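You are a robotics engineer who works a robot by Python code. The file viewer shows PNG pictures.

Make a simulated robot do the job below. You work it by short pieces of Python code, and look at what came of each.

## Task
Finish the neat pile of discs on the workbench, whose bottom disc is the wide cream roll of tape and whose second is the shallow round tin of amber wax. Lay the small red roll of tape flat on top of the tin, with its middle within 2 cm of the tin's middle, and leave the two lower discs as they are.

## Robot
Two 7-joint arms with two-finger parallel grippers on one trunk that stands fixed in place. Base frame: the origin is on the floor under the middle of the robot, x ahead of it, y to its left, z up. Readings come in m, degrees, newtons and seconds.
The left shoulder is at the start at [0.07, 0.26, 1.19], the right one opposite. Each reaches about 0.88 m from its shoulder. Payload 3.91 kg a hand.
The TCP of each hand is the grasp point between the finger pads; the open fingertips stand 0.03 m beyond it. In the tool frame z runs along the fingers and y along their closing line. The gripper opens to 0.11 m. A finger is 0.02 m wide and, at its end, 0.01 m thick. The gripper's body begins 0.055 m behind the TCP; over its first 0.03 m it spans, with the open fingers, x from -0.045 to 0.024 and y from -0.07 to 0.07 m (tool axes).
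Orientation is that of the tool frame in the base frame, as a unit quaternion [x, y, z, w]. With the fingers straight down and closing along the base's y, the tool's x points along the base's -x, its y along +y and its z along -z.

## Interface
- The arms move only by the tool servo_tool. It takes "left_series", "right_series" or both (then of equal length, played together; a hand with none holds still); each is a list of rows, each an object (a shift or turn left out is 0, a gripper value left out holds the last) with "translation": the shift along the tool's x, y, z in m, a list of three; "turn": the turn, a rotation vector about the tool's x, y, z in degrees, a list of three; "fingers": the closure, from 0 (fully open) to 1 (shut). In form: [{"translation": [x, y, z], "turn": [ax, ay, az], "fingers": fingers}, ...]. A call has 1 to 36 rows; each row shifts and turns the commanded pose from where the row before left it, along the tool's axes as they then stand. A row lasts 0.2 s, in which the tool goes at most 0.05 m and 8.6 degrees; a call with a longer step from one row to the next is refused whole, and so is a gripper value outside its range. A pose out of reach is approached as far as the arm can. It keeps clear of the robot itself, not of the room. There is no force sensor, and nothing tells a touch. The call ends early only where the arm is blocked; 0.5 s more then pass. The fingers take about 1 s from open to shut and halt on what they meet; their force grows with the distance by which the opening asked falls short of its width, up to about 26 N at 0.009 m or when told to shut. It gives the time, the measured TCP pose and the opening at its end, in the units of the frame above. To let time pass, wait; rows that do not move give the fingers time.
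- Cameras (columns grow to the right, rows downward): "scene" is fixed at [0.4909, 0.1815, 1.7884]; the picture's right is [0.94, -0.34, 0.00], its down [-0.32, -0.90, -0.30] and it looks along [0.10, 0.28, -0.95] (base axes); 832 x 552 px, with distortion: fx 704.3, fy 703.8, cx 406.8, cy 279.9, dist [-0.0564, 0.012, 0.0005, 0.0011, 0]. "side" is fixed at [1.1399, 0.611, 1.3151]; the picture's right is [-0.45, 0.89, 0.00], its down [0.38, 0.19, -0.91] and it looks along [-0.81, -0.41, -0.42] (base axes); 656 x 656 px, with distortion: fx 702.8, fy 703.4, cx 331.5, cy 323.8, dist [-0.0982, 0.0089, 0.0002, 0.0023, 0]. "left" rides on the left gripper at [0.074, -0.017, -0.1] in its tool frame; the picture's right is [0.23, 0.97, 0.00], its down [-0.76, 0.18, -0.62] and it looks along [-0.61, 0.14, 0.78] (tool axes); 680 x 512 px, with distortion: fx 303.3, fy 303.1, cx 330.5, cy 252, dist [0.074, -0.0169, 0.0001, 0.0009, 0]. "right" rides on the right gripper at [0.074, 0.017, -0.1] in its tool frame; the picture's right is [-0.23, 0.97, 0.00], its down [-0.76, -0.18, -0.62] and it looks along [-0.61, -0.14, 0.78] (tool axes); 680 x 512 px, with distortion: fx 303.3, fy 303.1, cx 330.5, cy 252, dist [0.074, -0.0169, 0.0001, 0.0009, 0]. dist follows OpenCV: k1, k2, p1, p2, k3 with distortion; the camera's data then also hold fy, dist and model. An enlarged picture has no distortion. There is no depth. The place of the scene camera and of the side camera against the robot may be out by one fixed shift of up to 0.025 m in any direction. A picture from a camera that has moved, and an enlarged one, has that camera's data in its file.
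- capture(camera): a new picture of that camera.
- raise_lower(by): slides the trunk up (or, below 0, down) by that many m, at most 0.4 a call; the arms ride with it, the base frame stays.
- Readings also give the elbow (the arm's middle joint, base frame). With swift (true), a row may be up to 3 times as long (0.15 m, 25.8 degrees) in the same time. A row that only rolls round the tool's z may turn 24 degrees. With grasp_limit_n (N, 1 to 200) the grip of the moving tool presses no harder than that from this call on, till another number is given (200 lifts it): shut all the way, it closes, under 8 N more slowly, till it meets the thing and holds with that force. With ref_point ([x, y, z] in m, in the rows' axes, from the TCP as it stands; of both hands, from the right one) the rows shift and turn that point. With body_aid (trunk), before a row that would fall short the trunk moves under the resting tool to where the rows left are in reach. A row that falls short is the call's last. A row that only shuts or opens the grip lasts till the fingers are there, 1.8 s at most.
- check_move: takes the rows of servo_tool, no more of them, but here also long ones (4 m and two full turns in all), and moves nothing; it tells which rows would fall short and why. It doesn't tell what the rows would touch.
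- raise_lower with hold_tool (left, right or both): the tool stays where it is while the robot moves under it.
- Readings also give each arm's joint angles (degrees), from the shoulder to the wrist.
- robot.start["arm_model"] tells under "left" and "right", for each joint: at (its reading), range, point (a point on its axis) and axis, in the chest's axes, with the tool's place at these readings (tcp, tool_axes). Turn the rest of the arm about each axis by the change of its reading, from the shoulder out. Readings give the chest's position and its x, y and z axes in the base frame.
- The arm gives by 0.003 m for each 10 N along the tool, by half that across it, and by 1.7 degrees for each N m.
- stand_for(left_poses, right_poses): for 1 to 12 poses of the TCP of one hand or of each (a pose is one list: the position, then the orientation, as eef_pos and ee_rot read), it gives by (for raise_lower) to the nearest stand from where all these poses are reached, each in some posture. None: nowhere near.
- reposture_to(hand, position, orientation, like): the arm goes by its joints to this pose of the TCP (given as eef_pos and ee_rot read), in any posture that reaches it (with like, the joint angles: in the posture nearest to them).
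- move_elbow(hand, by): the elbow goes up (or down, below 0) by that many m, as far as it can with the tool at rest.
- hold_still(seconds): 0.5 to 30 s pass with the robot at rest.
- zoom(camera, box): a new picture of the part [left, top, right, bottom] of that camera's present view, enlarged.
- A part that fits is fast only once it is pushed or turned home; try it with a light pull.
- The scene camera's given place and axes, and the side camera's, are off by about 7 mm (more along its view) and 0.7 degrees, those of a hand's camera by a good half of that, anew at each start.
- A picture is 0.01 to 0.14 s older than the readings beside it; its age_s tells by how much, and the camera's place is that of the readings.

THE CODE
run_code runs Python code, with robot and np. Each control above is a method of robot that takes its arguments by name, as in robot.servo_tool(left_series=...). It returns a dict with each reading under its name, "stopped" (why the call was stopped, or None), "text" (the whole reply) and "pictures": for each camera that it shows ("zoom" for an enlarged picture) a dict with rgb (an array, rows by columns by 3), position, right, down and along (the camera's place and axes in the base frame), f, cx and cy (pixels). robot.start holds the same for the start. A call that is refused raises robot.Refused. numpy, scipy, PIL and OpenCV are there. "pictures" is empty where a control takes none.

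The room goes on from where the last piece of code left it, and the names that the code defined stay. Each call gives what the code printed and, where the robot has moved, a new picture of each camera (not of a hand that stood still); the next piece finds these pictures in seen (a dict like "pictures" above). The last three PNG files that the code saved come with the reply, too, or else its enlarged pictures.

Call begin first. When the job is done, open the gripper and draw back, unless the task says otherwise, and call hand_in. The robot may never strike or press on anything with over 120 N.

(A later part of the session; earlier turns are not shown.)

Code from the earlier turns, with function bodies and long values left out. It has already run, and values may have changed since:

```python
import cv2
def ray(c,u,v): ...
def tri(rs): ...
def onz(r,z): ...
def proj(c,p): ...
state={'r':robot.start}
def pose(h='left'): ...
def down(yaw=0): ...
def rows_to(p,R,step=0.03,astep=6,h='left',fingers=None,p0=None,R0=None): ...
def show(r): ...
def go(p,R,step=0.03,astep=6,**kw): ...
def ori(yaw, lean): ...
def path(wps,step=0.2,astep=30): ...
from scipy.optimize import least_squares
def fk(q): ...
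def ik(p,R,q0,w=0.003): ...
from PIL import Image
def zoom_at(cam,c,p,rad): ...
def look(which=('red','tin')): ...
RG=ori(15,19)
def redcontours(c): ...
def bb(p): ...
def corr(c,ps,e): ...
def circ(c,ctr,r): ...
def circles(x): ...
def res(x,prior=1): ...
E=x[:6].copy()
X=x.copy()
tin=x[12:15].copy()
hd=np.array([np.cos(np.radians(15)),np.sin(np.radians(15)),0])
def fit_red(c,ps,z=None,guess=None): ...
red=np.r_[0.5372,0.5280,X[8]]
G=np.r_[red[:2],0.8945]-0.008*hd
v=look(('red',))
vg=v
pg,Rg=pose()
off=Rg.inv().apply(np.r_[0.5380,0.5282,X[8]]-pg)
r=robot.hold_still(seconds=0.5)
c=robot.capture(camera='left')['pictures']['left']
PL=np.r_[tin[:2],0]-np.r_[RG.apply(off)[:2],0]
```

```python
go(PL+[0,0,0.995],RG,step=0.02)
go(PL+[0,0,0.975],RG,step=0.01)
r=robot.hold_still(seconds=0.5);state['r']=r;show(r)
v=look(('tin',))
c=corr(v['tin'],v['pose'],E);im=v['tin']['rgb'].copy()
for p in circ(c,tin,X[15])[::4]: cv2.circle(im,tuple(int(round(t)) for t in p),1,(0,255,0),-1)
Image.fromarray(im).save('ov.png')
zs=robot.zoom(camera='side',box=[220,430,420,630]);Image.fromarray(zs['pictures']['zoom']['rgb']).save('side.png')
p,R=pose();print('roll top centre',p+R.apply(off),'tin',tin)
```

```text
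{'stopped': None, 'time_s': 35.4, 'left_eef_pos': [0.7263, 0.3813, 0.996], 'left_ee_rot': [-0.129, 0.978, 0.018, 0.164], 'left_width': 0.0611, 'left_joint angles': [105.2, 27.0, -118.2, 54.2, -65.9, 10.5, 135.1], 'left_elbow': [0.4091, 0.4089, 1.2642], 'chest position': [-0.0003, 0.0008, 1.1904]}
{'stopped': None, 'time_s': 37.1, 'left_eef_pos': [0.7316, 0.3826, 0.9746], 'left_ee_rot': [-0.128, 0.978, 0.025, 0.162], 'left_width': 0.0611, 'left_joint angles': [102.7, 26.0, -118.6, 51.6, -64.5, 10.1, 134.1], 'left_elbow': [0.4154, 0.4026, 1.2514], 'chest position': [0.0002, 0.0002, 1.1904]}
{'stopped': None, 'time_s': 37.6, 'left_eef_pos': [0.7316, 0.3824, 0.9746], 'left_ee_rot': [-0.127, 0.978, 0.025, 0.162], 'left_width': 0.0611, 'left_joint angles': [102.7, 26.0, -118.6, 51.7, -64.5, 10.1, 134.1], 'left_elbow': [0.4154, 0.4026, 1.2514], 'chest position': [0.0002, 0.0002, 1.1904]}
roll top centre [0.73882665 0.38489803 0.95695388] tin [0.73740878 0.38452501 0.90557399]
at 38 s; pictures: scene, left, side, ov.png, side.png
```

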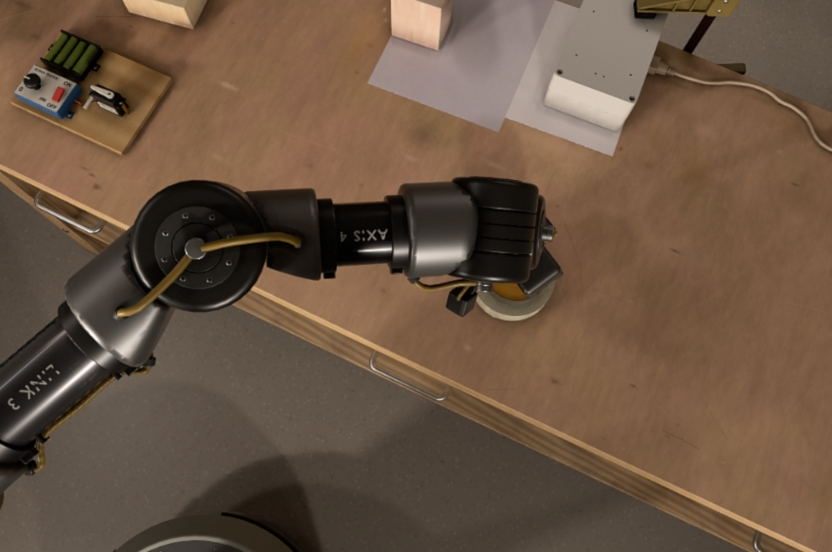

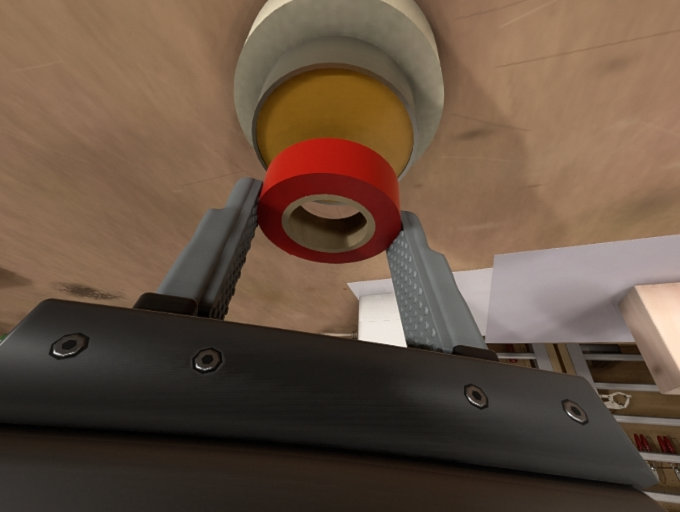

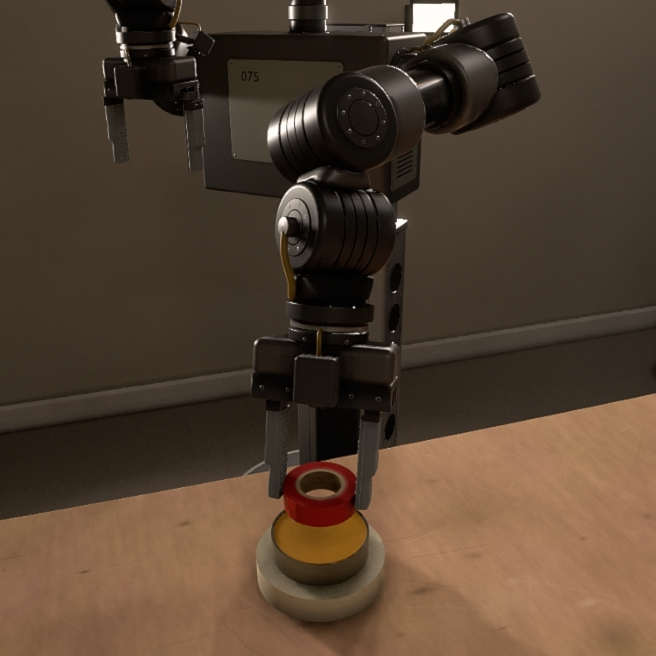

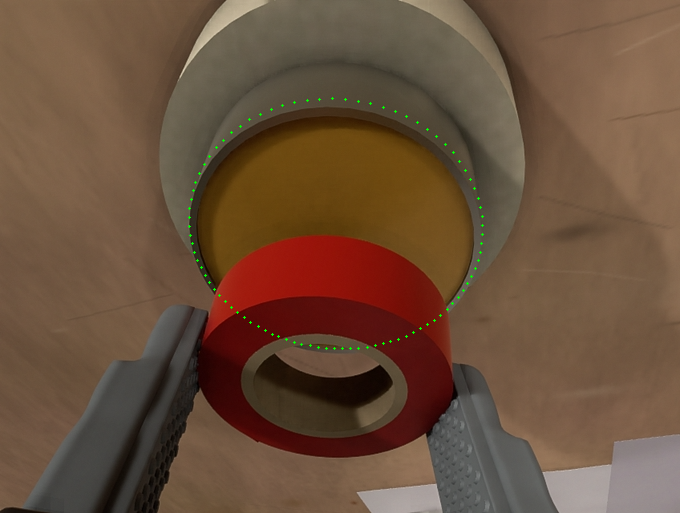

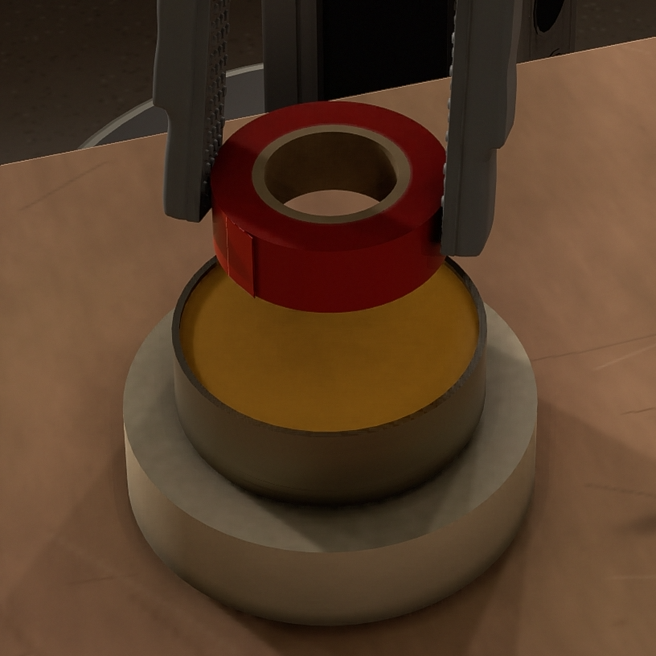

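```python
def fit_tin(v,b,r=None):
    c=corr(v['tin'],v['pose'],E);r=X[15] if r is None else r
    s=least_squares(lambda a:[p-q for p,q in zip(bb(circ(c,a,r)),b) if q is not None],tin,x_scale=0.01);return s.x,s.fun
print(fit_tin(v,[190,481,107.5,353]))
go([0.7315,0.3824,0.951],RG,step=0.005)
r=robot.hold_still(seconds=0.5);state['r']=r;show(r)
v=look(('tin',))
Image.fromarray(v['tin']['rgb']).save('ov.png')
zs=robot.zoom(camera='side',box=[250,460,390,600]);Image.fromarray(zs['pictures']['zoom']['rgb']).save('side.png')
p,R=pose();print('roll top centre',p+R.apply(off),'tin',tin,bb(circ(corr(v['tin'],v['pose'],E),tin,X[15])))
```

```text
(array([0.73892048, 0.38533621, 0.90613832]), array([-0.08418324,  0.08245124,  0.08100407, -0.12689144]))
{'stopped': None, 'time_s': 38.9, 'left_eef_pos': [0.7318, 0.3832, 0.95], 'left_ee_rot': [-0.129, 0.977, 0.023, 0.165], 'left_width': 0.0611, 'left_joint angles': [100.2, 26.7, -117.8, 52.2, -62.4, 8.1, 134.5], 'left_elbow': [0.4165, 0.4063, 1.2389], 'chest position': [0.0002, 0.0005, 1.1904]}
{'stopped': None, 'time_s': 39.4, 'left_eef_pos': [0.7318, 0.3828, 0.9505], 'left_ee_rot': [-0.129, 0.977, 0.023, 0.165], 'left_width': 0.0611, 'left_joint angles': [100.2, 26.7, -117.8, 52.3, -62.4, 8.1, 134.5], 'left_elbow': [0.4175, 0.4072, 1.2379], 'chest position': [0.0002, 0.0003, 1.1904]}
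roll top centre [0.73913826 0.38525646 0.93289414] tin [0.73740878 0.38452501 0.90557399] [np.float64(191.3584590959336), np.float64(480.3605185695689), np.float64(120.55425037093471), np.float64(340.7617699021633)]
at 39 s; pictures: scene, left, side, ov.png, side.png
```

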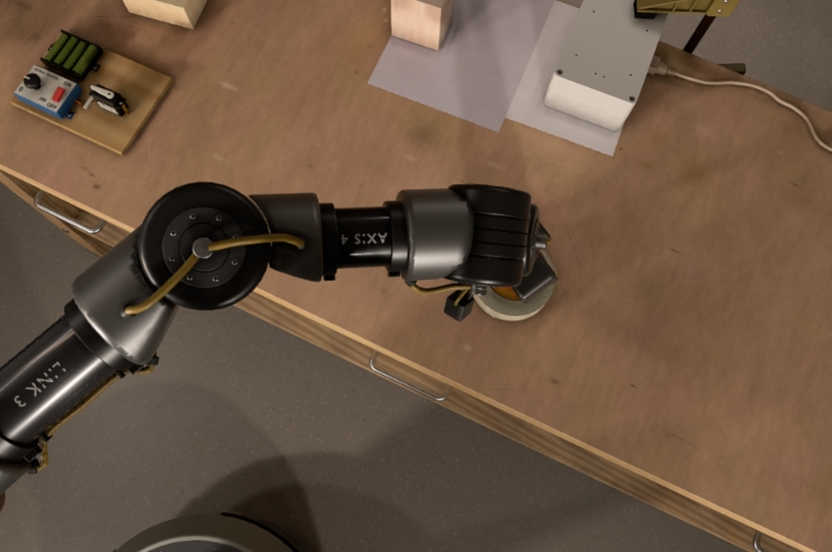

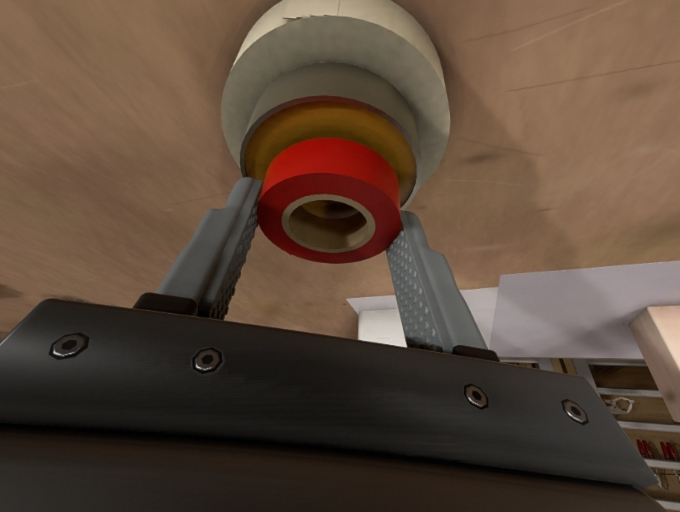

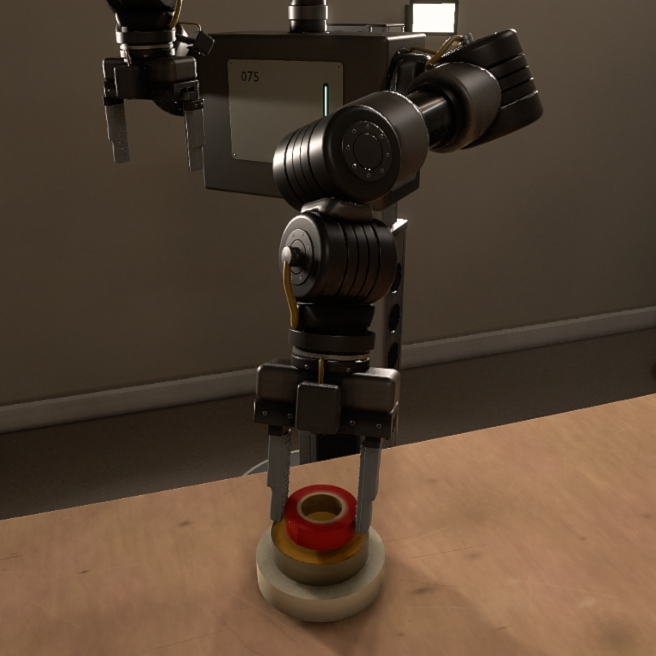

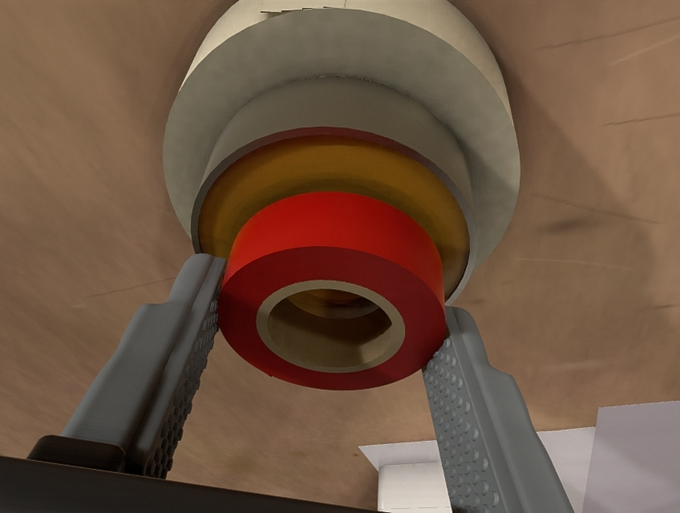

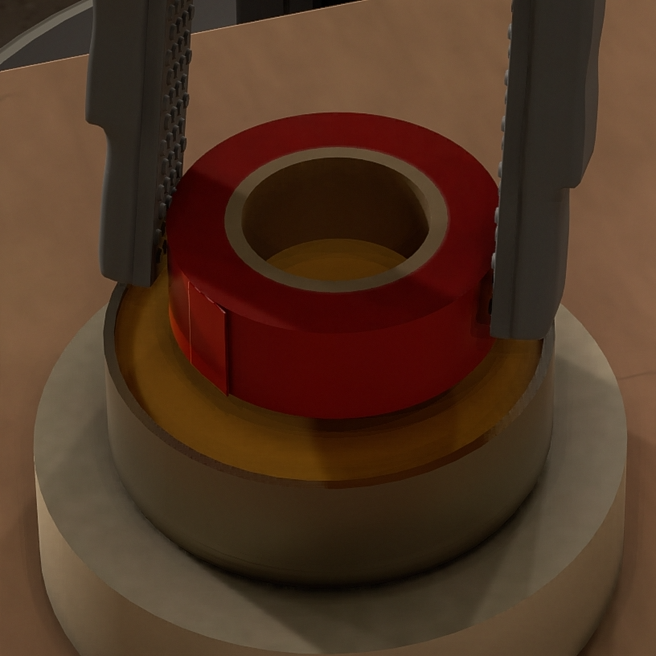

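```python
print(fit_tin(v,[191,477,127,None]))
go([0.7314,0.3828,0.9425],RG,step=0.002)
r=robot.hold_still(seconds=0.5);state['r']=r;show(r)
v=look(('tin',))
Image.fromarray(v['tin']['rgb']).save('ov.png')
zs=robot.zoom(camera='side',box=[250,460,390,600]);Image.fromarray(zs['pictures']['zoom']['rgb']).save('side.png')
p,R=pose();print('roll top centre',p+R.apply(off),bb(redcontours(v['full'])[0]))
```

```text
(array([0.73905752, 0.3847882 , 0.90548739]), array([ 5.68434189e-14, -2.27373675e-13,  3.69482223e-13]))
{'stopped': None, 'time_s': 40.6, 'left_eef_pos': [0.7306, 0.3831, 0.9429], 'left_ee_rot': [-0.129, 0.978, 0.019, 0.164], 'left_width': 0.0611, 'left_joint angles': [99.5, 27.1, -117.4, 52.6, -61.9, 7.9, 134.7], 'left_elbow': [0.4138, 0.4081, 1.2299], 'chest position': [0.0002, 0.0003, 1.1904]}
{'stopped': None, 'time_s': 41.1, 'left_eef_pos': [0.7306, 0.383, 0.943], 'left_ee_rot': [-0.129, 0.978, 0.018, 0.164], 'left_width': 0.0611, 'left_joint angles': [99.5, 27.1, -117.4, 52.7, -61.9, 7.9, 134.7], 'left_elbow': [0.4138, 0.4081, 1.2299], 'chest position': [0.0002, 0.0002, 1.1904]}
Traceback (most recent call last):
  File "code20", line 7, in <module>
    p,R=pose();print('roll top centre',p+R.apply(off),bb(redcontours(v['full'])[0]))
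                                                      ~~^^^^^^^^^^^^^^^^^^^^^^^^^^^
  File "code11", line 7, in bb
    def bb(p): return [p[:,0].min(),p[:,0].max(),p[:,1].min(),p[:,1].max()]
                       ~^^^^^
TypeError: 'NoneType' object is not subscriptable
at 41 s; pictures: scene, left, side, ov.png, side.png
```

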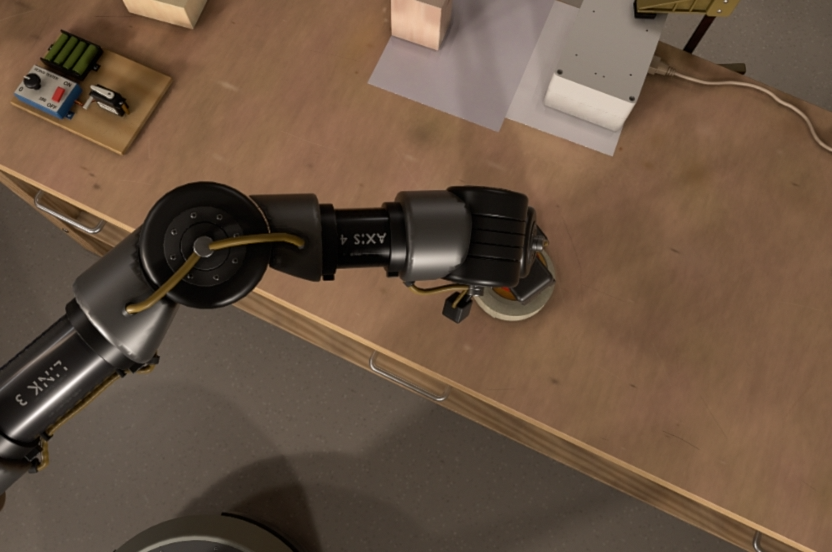

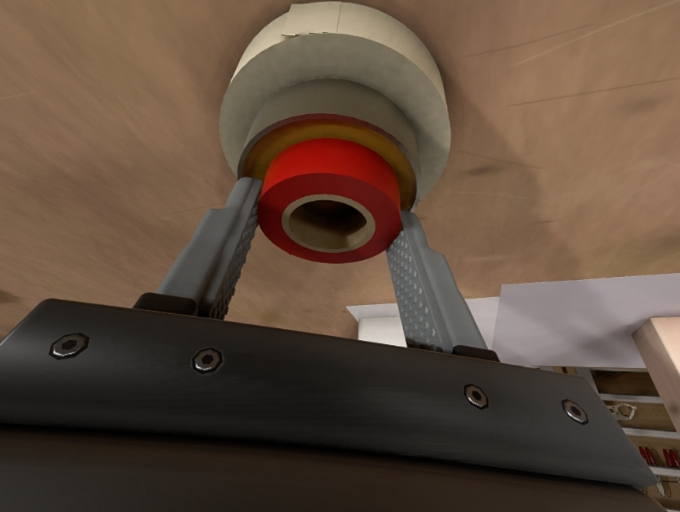

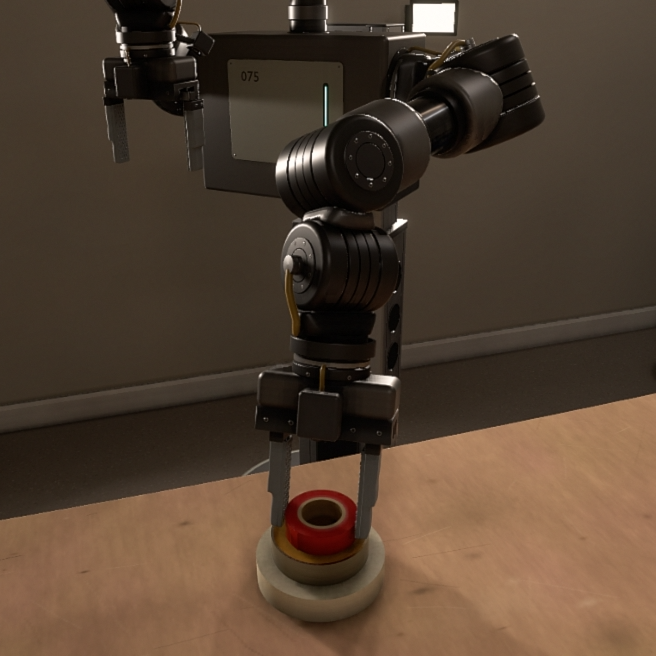

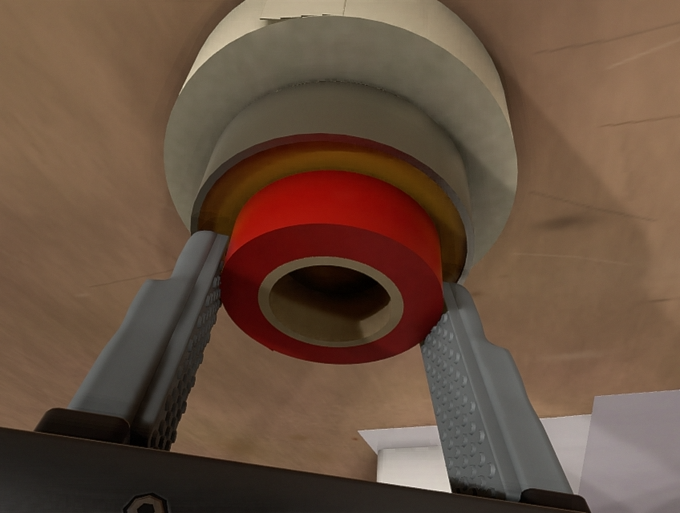

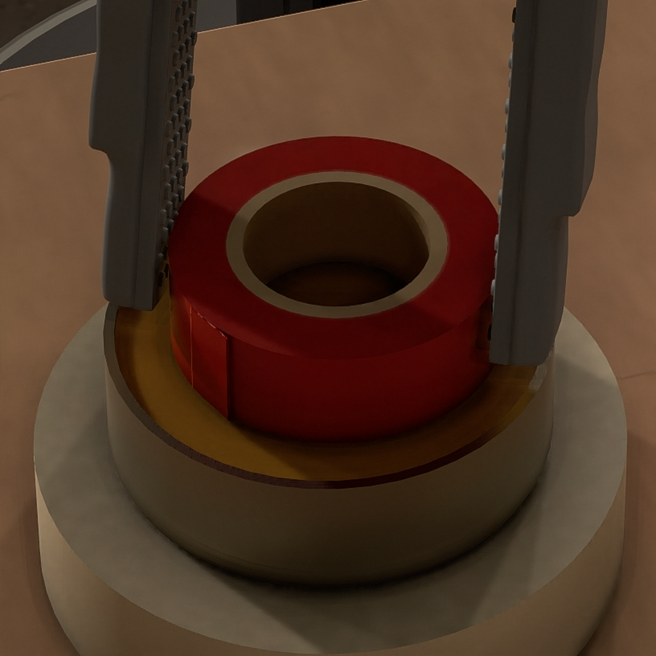

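```python
p,R=pose()
d=R.inv().apply([0,0,-0.001]).tolist()
r=robot.servo_tool(left_series=[{'translation':d},{'translation':d},{},{}]);state['r']=r;show(r)
v=look(('tin',))
Image.fromarray(v['tin']['rgb']).save('ov.png')
zs=robot.zoom(camera='side',box=[250,460,390,600]);Image.fromarray(zs['pictures']['zoom']['rgb']).save('side.png')
p,R=pose();print('roll top centre',p+R.apply(off))
```

```text
{'stopped': None, 'time_s': 42.0, 'left_eef_pos': [0.7297, 0.3816, 0.9427], 'left_ee_rot': [-0.128, 0.978, 0.019, 0.163], 'left_width': 0.0611, 'left_joint angles': [99.4, 26.9, -117.4, 52.5, -61.9, 7.8, 134.6], 'left_elbow': [0.4185, 0.4087, 1.2303], 'chest position': [-0.0001, 0.0001, 1.1905]}
roll top centre [0.73698906 0.38388933 0.92505123]
at 42 s; pictures: scene, side, ov.png, side.png
```

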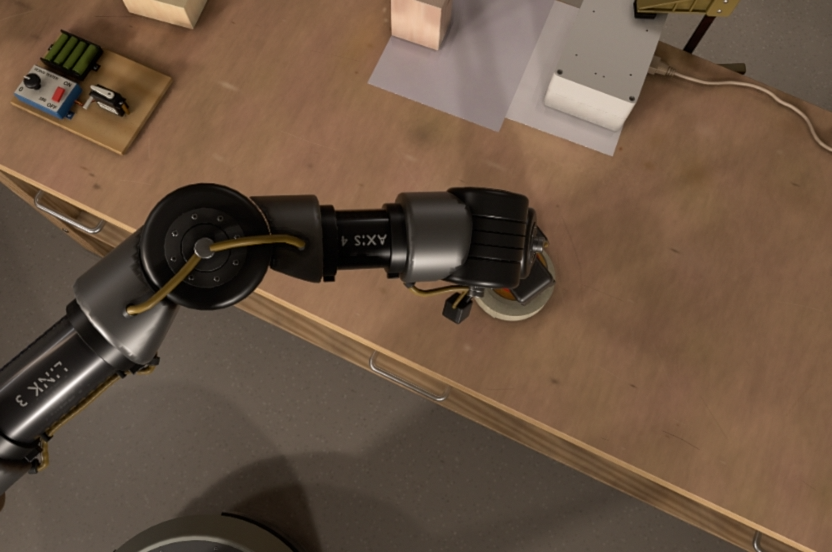

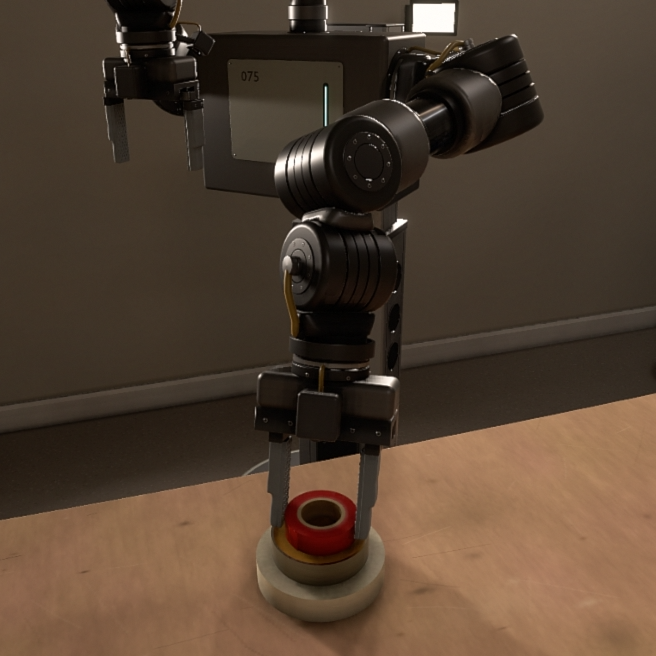

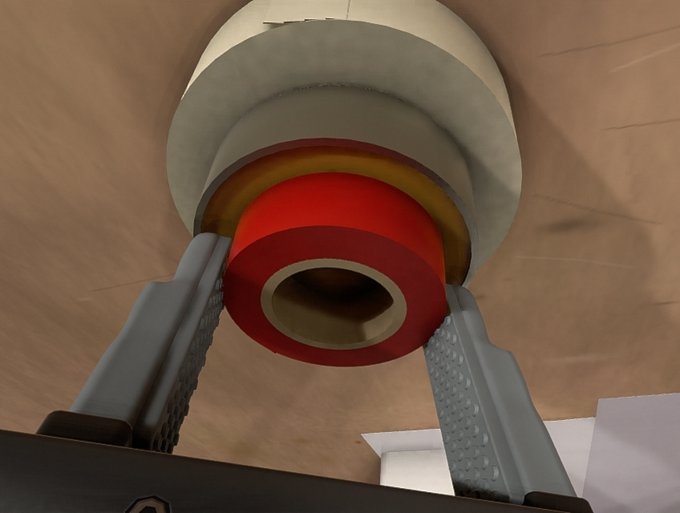

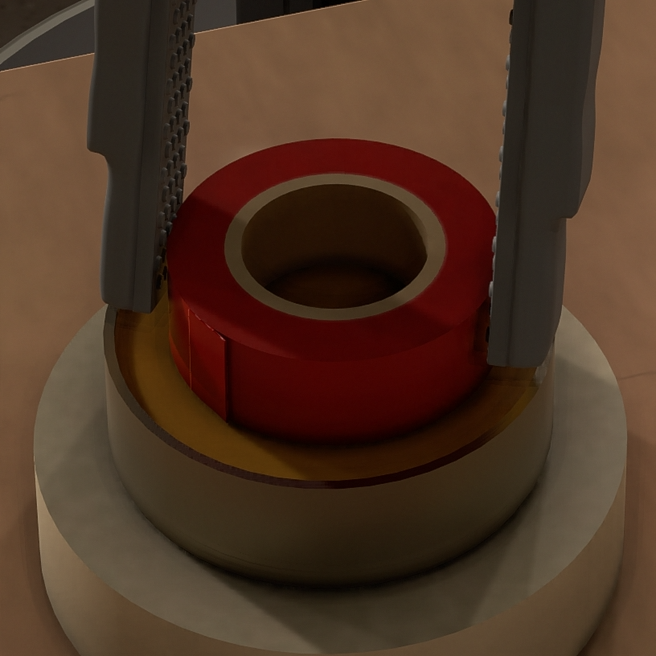

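```python
p,R=pose()
d=R.inv().apply([0,0,-0.00075]).tolist()
r=robot.servo_tool(left_series=[{'translation':d},{'translation':d},{},{}]);state['r']=r;show(r)
v=look(('tin',))
Image.fromarray(v['tin']['rgb']).save('ov.png')
zs=robot.zoom(camera='side',box=[250,460,390,600]);Image.fromarray(zs['pictures']['zoom']['rgb']).save('side.png')
p,R=pose();print('roll top centre',p+R.apply(off))
```

```text
{'stopped': None, 'time_s': 42.9, 'left_eef_pos': [0.7297, 0.3816, 0.9427], 'left_ee_rot': [-0.128, 0.978, 0.019, 0.163], 'left_width': 0.0611, 'left_joint angles': [99.3, 26.8, -117.4, 52.4, -62.0, 7.8, 134.5], 'left_elbow': [0.4185, 0.4064, 1.2291], 'chest position': [-0.0004, -0.0001, 1.1905]}
roll top centre [0.73698906 0.38388933 0.92505123]
at 43 s; pictures: scene, side, ov.png, side.png
```

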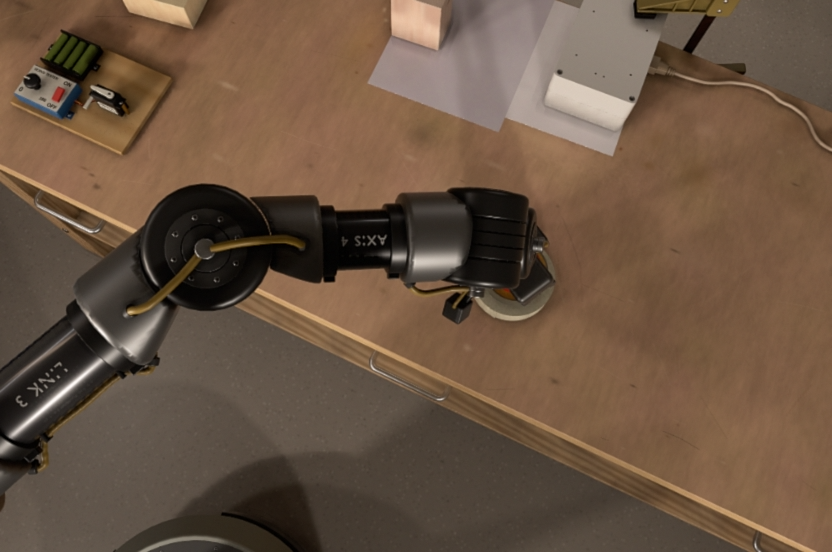

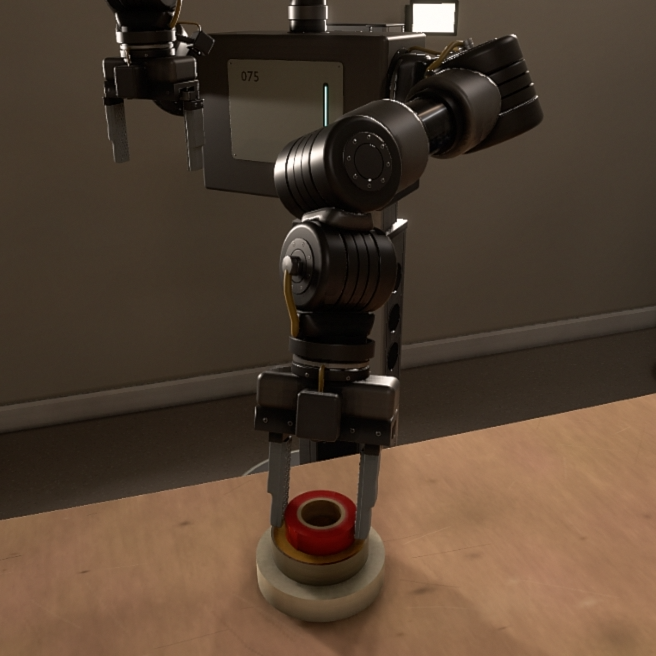

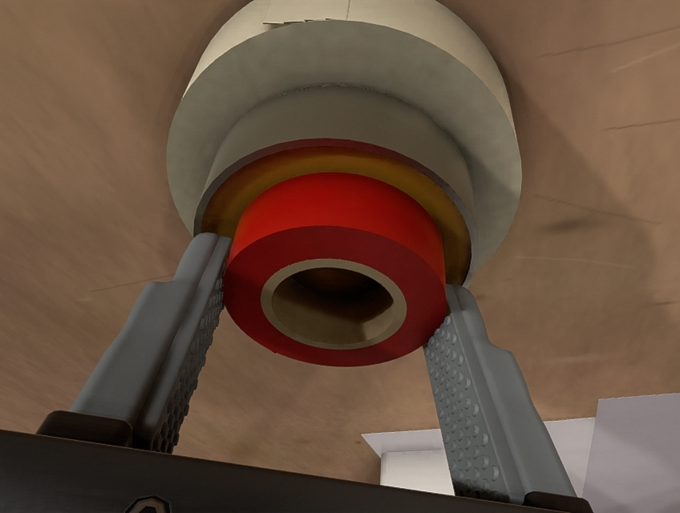

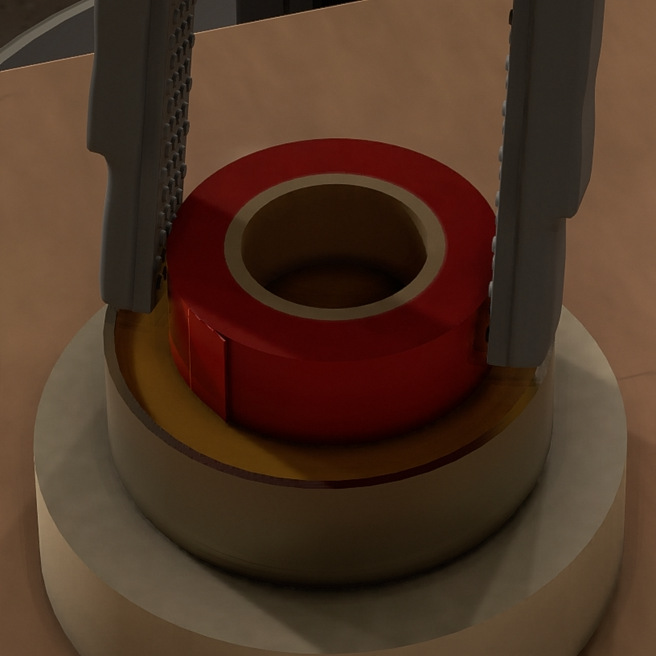

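```python
p,R=pose()
d=R.inv().apply([0,0,0.001]).tolist()
r=robot.servo_tool(left_series=[{'translation':d},{'translation':d},{}]);state['r']=r;show(r)
r=robot.servo_tool(left_series=[{'fingers':0.40},{},{'fingers':0.3},{},{'fingers':0.15},{}]);state['r']=r;show(r)
zs=robot.zoom(camera='side',box=[240,450,400,610])
```

```text
{'stopped': None, 'time_s': 43.6, 'left_eef_pos': [0.7292, 0.3816, 0.9427], 'left_ee_rot': [-0.129, 0.978, 0.019, 0.163], 'left_width': 0.0611, 'left_joint angles': [99.4, 27.0, -117.3, 52.5, -62.1, 7.8, 134.6], 'left_elbow': [0.4183, 0.4081, 1.2327], 'chest position': [-0.0003, 0.0001, 1.1904]}
{'stopped': None, 'time_s': 46.2, 'left_eef_pos': [0.7303, 0.3819, 0.9414], 'left_ee_rot': [-0.128, 0.978, 0.019, 0.162], 'left_width': 0.0935, 'left_joint angles': [99.2, 26.8, -117.4, 52.1, -62.1, 8.0, 134.4], 'left_elbow': [0.4146, 0.4036, 1.2339], 'chest position': [0.0001, 0.0002, 1.1904]}
at 46 s; pictures: scene, left, side, 107_zoom.png
```

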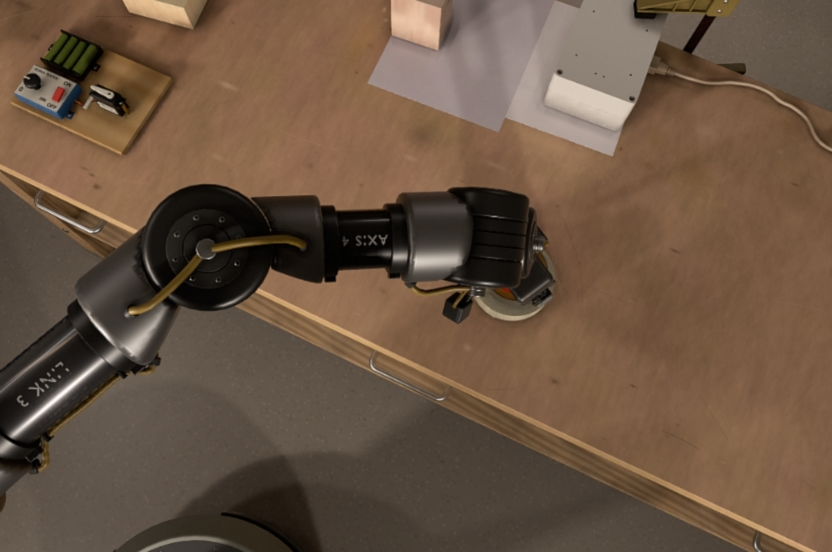

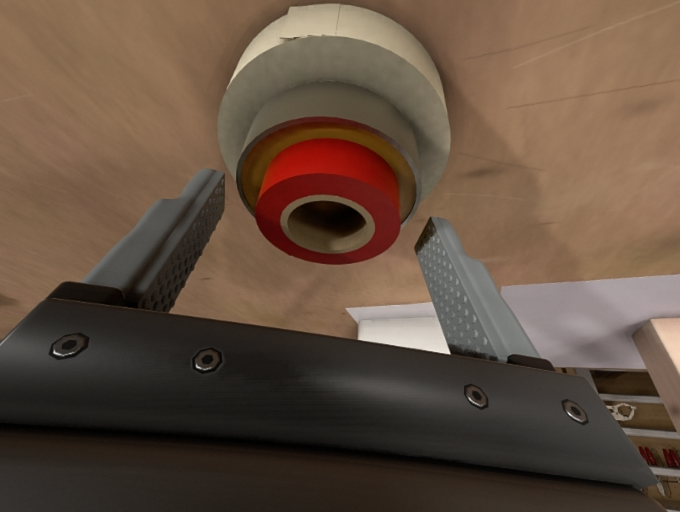

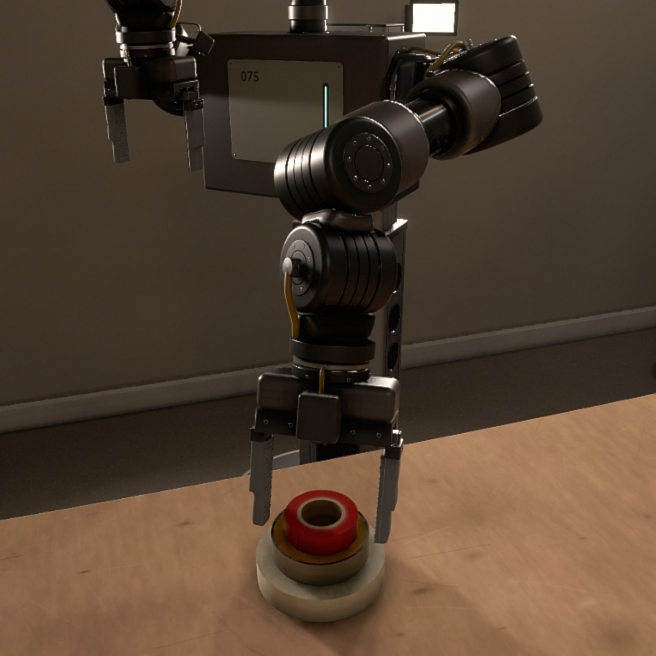

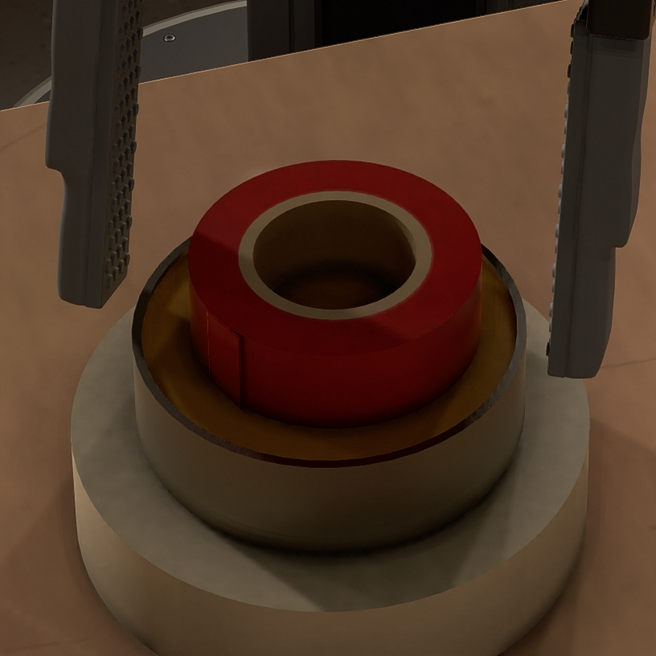

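```python
p,R=pose()
go(p+[-0.005,0,0.08],RG,step=0.012)
r=robot.servo_tool(left_series=[{'fingers':0.0}]);state['r']=r
go([0.66,0.39,1.06],ori(5,8),step=0.02)
r=robot.hold_still(seconds=0.5);state['r']=r
v=look(('tin',));Image.fromarray(v['tin']['rgb']).save('ov.png')
try: print('roll',fit_red(v['tin'],v['pose'],z=tin[2]+0.0193),'tin',tin)
except Exception as e: print(e)
go([0.48,0.46,1.15],ori(10,10),step=0.025)
r=robot.hold_still(seconds=3);state['r']=r;show(r)
a=robot.zoom(camera='scene',box=[340,190,580,350])['pictures']['zoom'];Image.fromarray(a['rgb']).save('scene_end.png')
b=robot.zoom(camera='side',box=[240,460,560,640])['pictures']['zoom'];Image.fromarray(b['rgb']).save('side_end.png')
```

```text
{'stopped': None, 'time_s': 48.0, 'left_eef_pos': [0.726, 0.3824, 1.0221], 'left_ee_rot': [-0.129, 0.978, 0.019, 0.162], 'left_width': 0.0935, 'left_joint angles': [107.3, 26.4, -118.2, 52.7, -68.4, 12.2, 133.7], 'left_elbow': [0.4063, 0.4043, 1.2795], 'chest position': [0.0003, 0.0007, 1.1912]}
{'stopped': None, 'time_s': 50.2, 'left_eef_pos': [0.6605, 0.3886, 1.0608], 'left_ee_rot': [-0.045, 0.997, 0.007, 0.07], 'left_width': 0.11, 'left_joint angles': [116.3, 29.8, -124.0, 62.5, -75.9, 24.2, 126.0], 'left_elbow': [0.3829, 0.4253, 1.3275], 'chest position': [0.0004, -0.0004, 1.1906]}
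roll (array([0.73378624, 0.38476539, 0.02041079]), np.float64(9.607428382582449e-05)) tin [0.73740878 0.38452501 0.90557399]
{'stopped': None, 'time_s': 53.0, 'left_eef_pos': [0.4794, 0.459, 1.1491], 'left_ee_rot': [-0.085, 0.993, 0.006, 0.087], 'left_width': 0.11, 'left_joint angles': [148.5, 53.3, -134.1, 104.4, -82.4, 24.2, 141.4], 'left_elbow': [0.2176, 0.5512, 1.3851], 'chest position': [-0.0007, 0.0, 1.1901]}
{'stopped': None, 'time_s': 56.0, 'left_eef_pos': [0.4809, 0.4595, 1.1486], 'left_ee_rot': [-0.086, 0.992, 0.006, 0.087], 'left_width': 0.11, 'left_joint angles': [148.4, 53.4, -134.0, 104.4, -82.3, 24.1, 141.5], 'left_elbow': [0.2176, 0.5512, 1.3851], 'chest position': [-0.0007, 0.0001, 1.1897]}
at 56 s; pictures: scene, left, side, ov.png, scene_end.png, side_end.png
```

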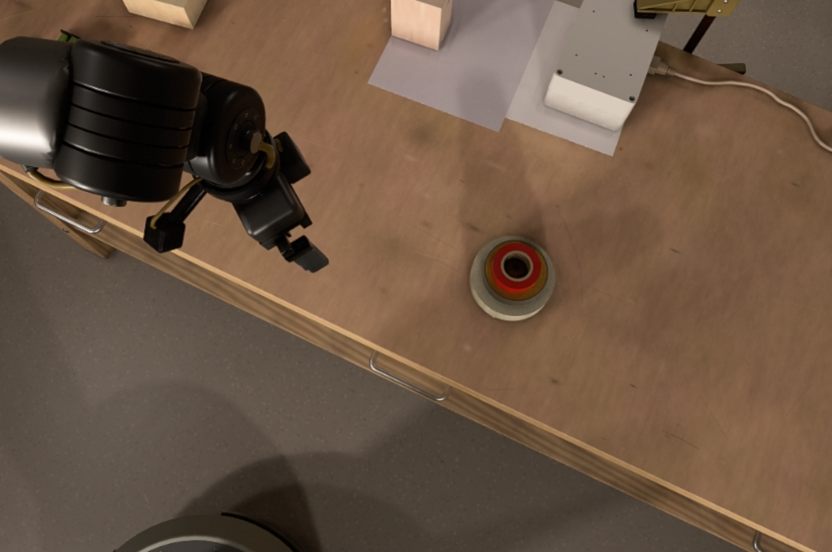

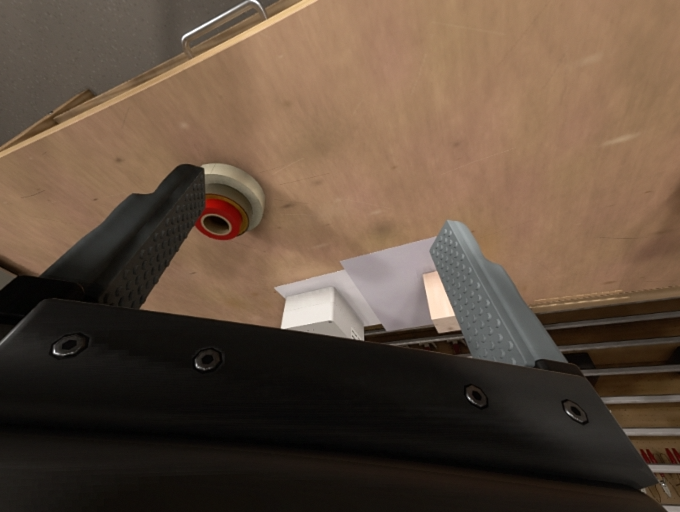

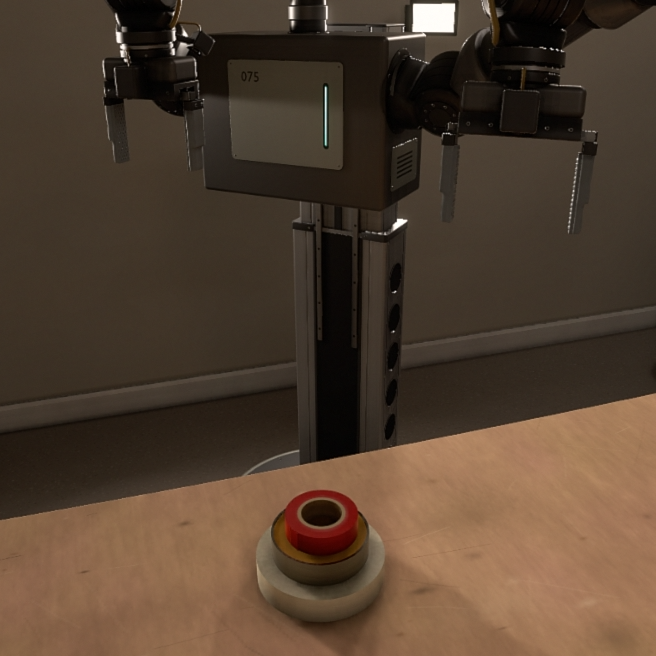

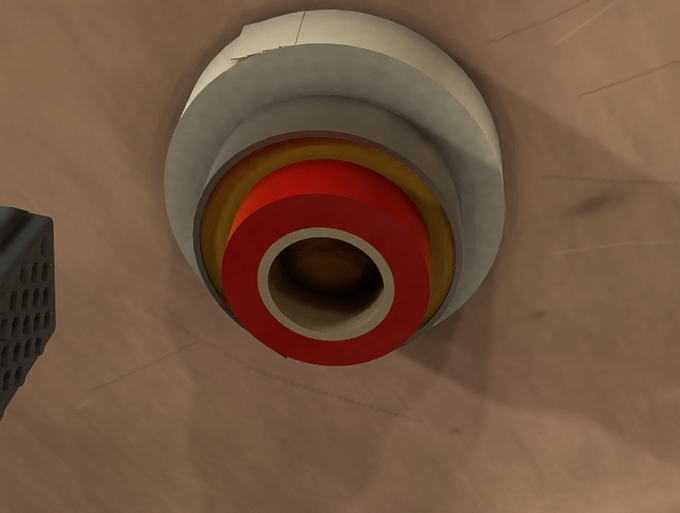

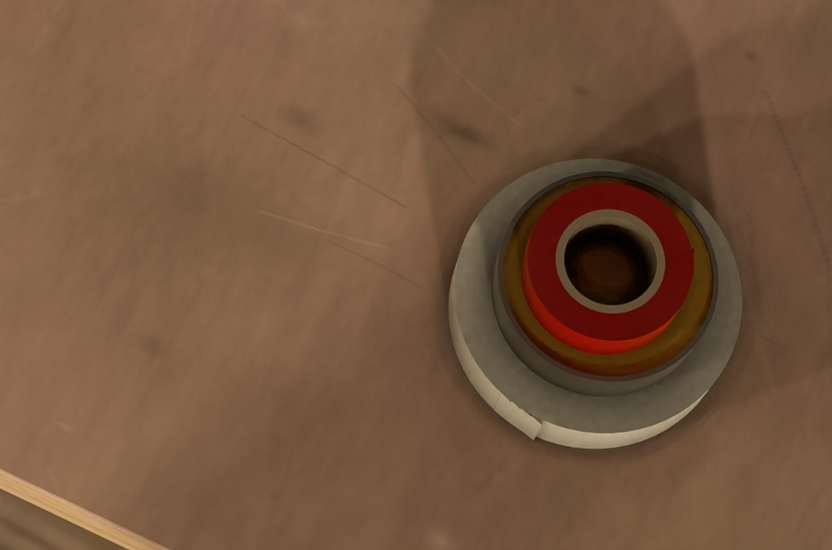

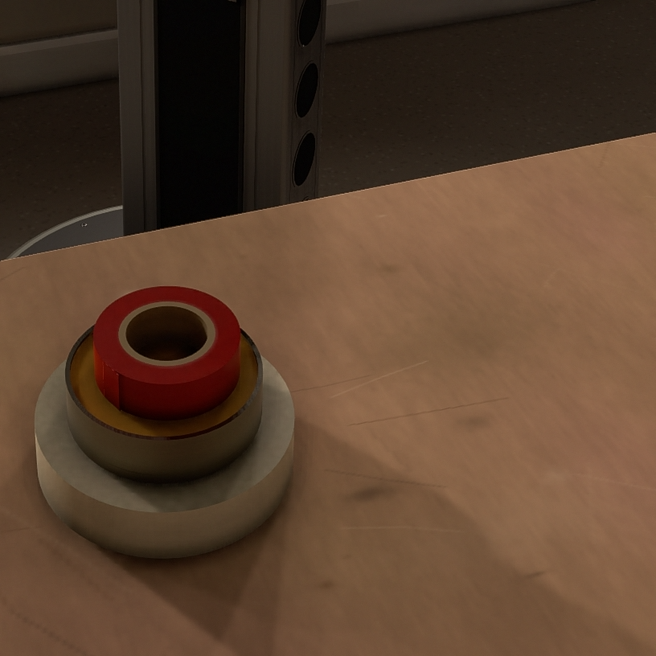

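Request:
hand_in()

```text
Handed in.
```

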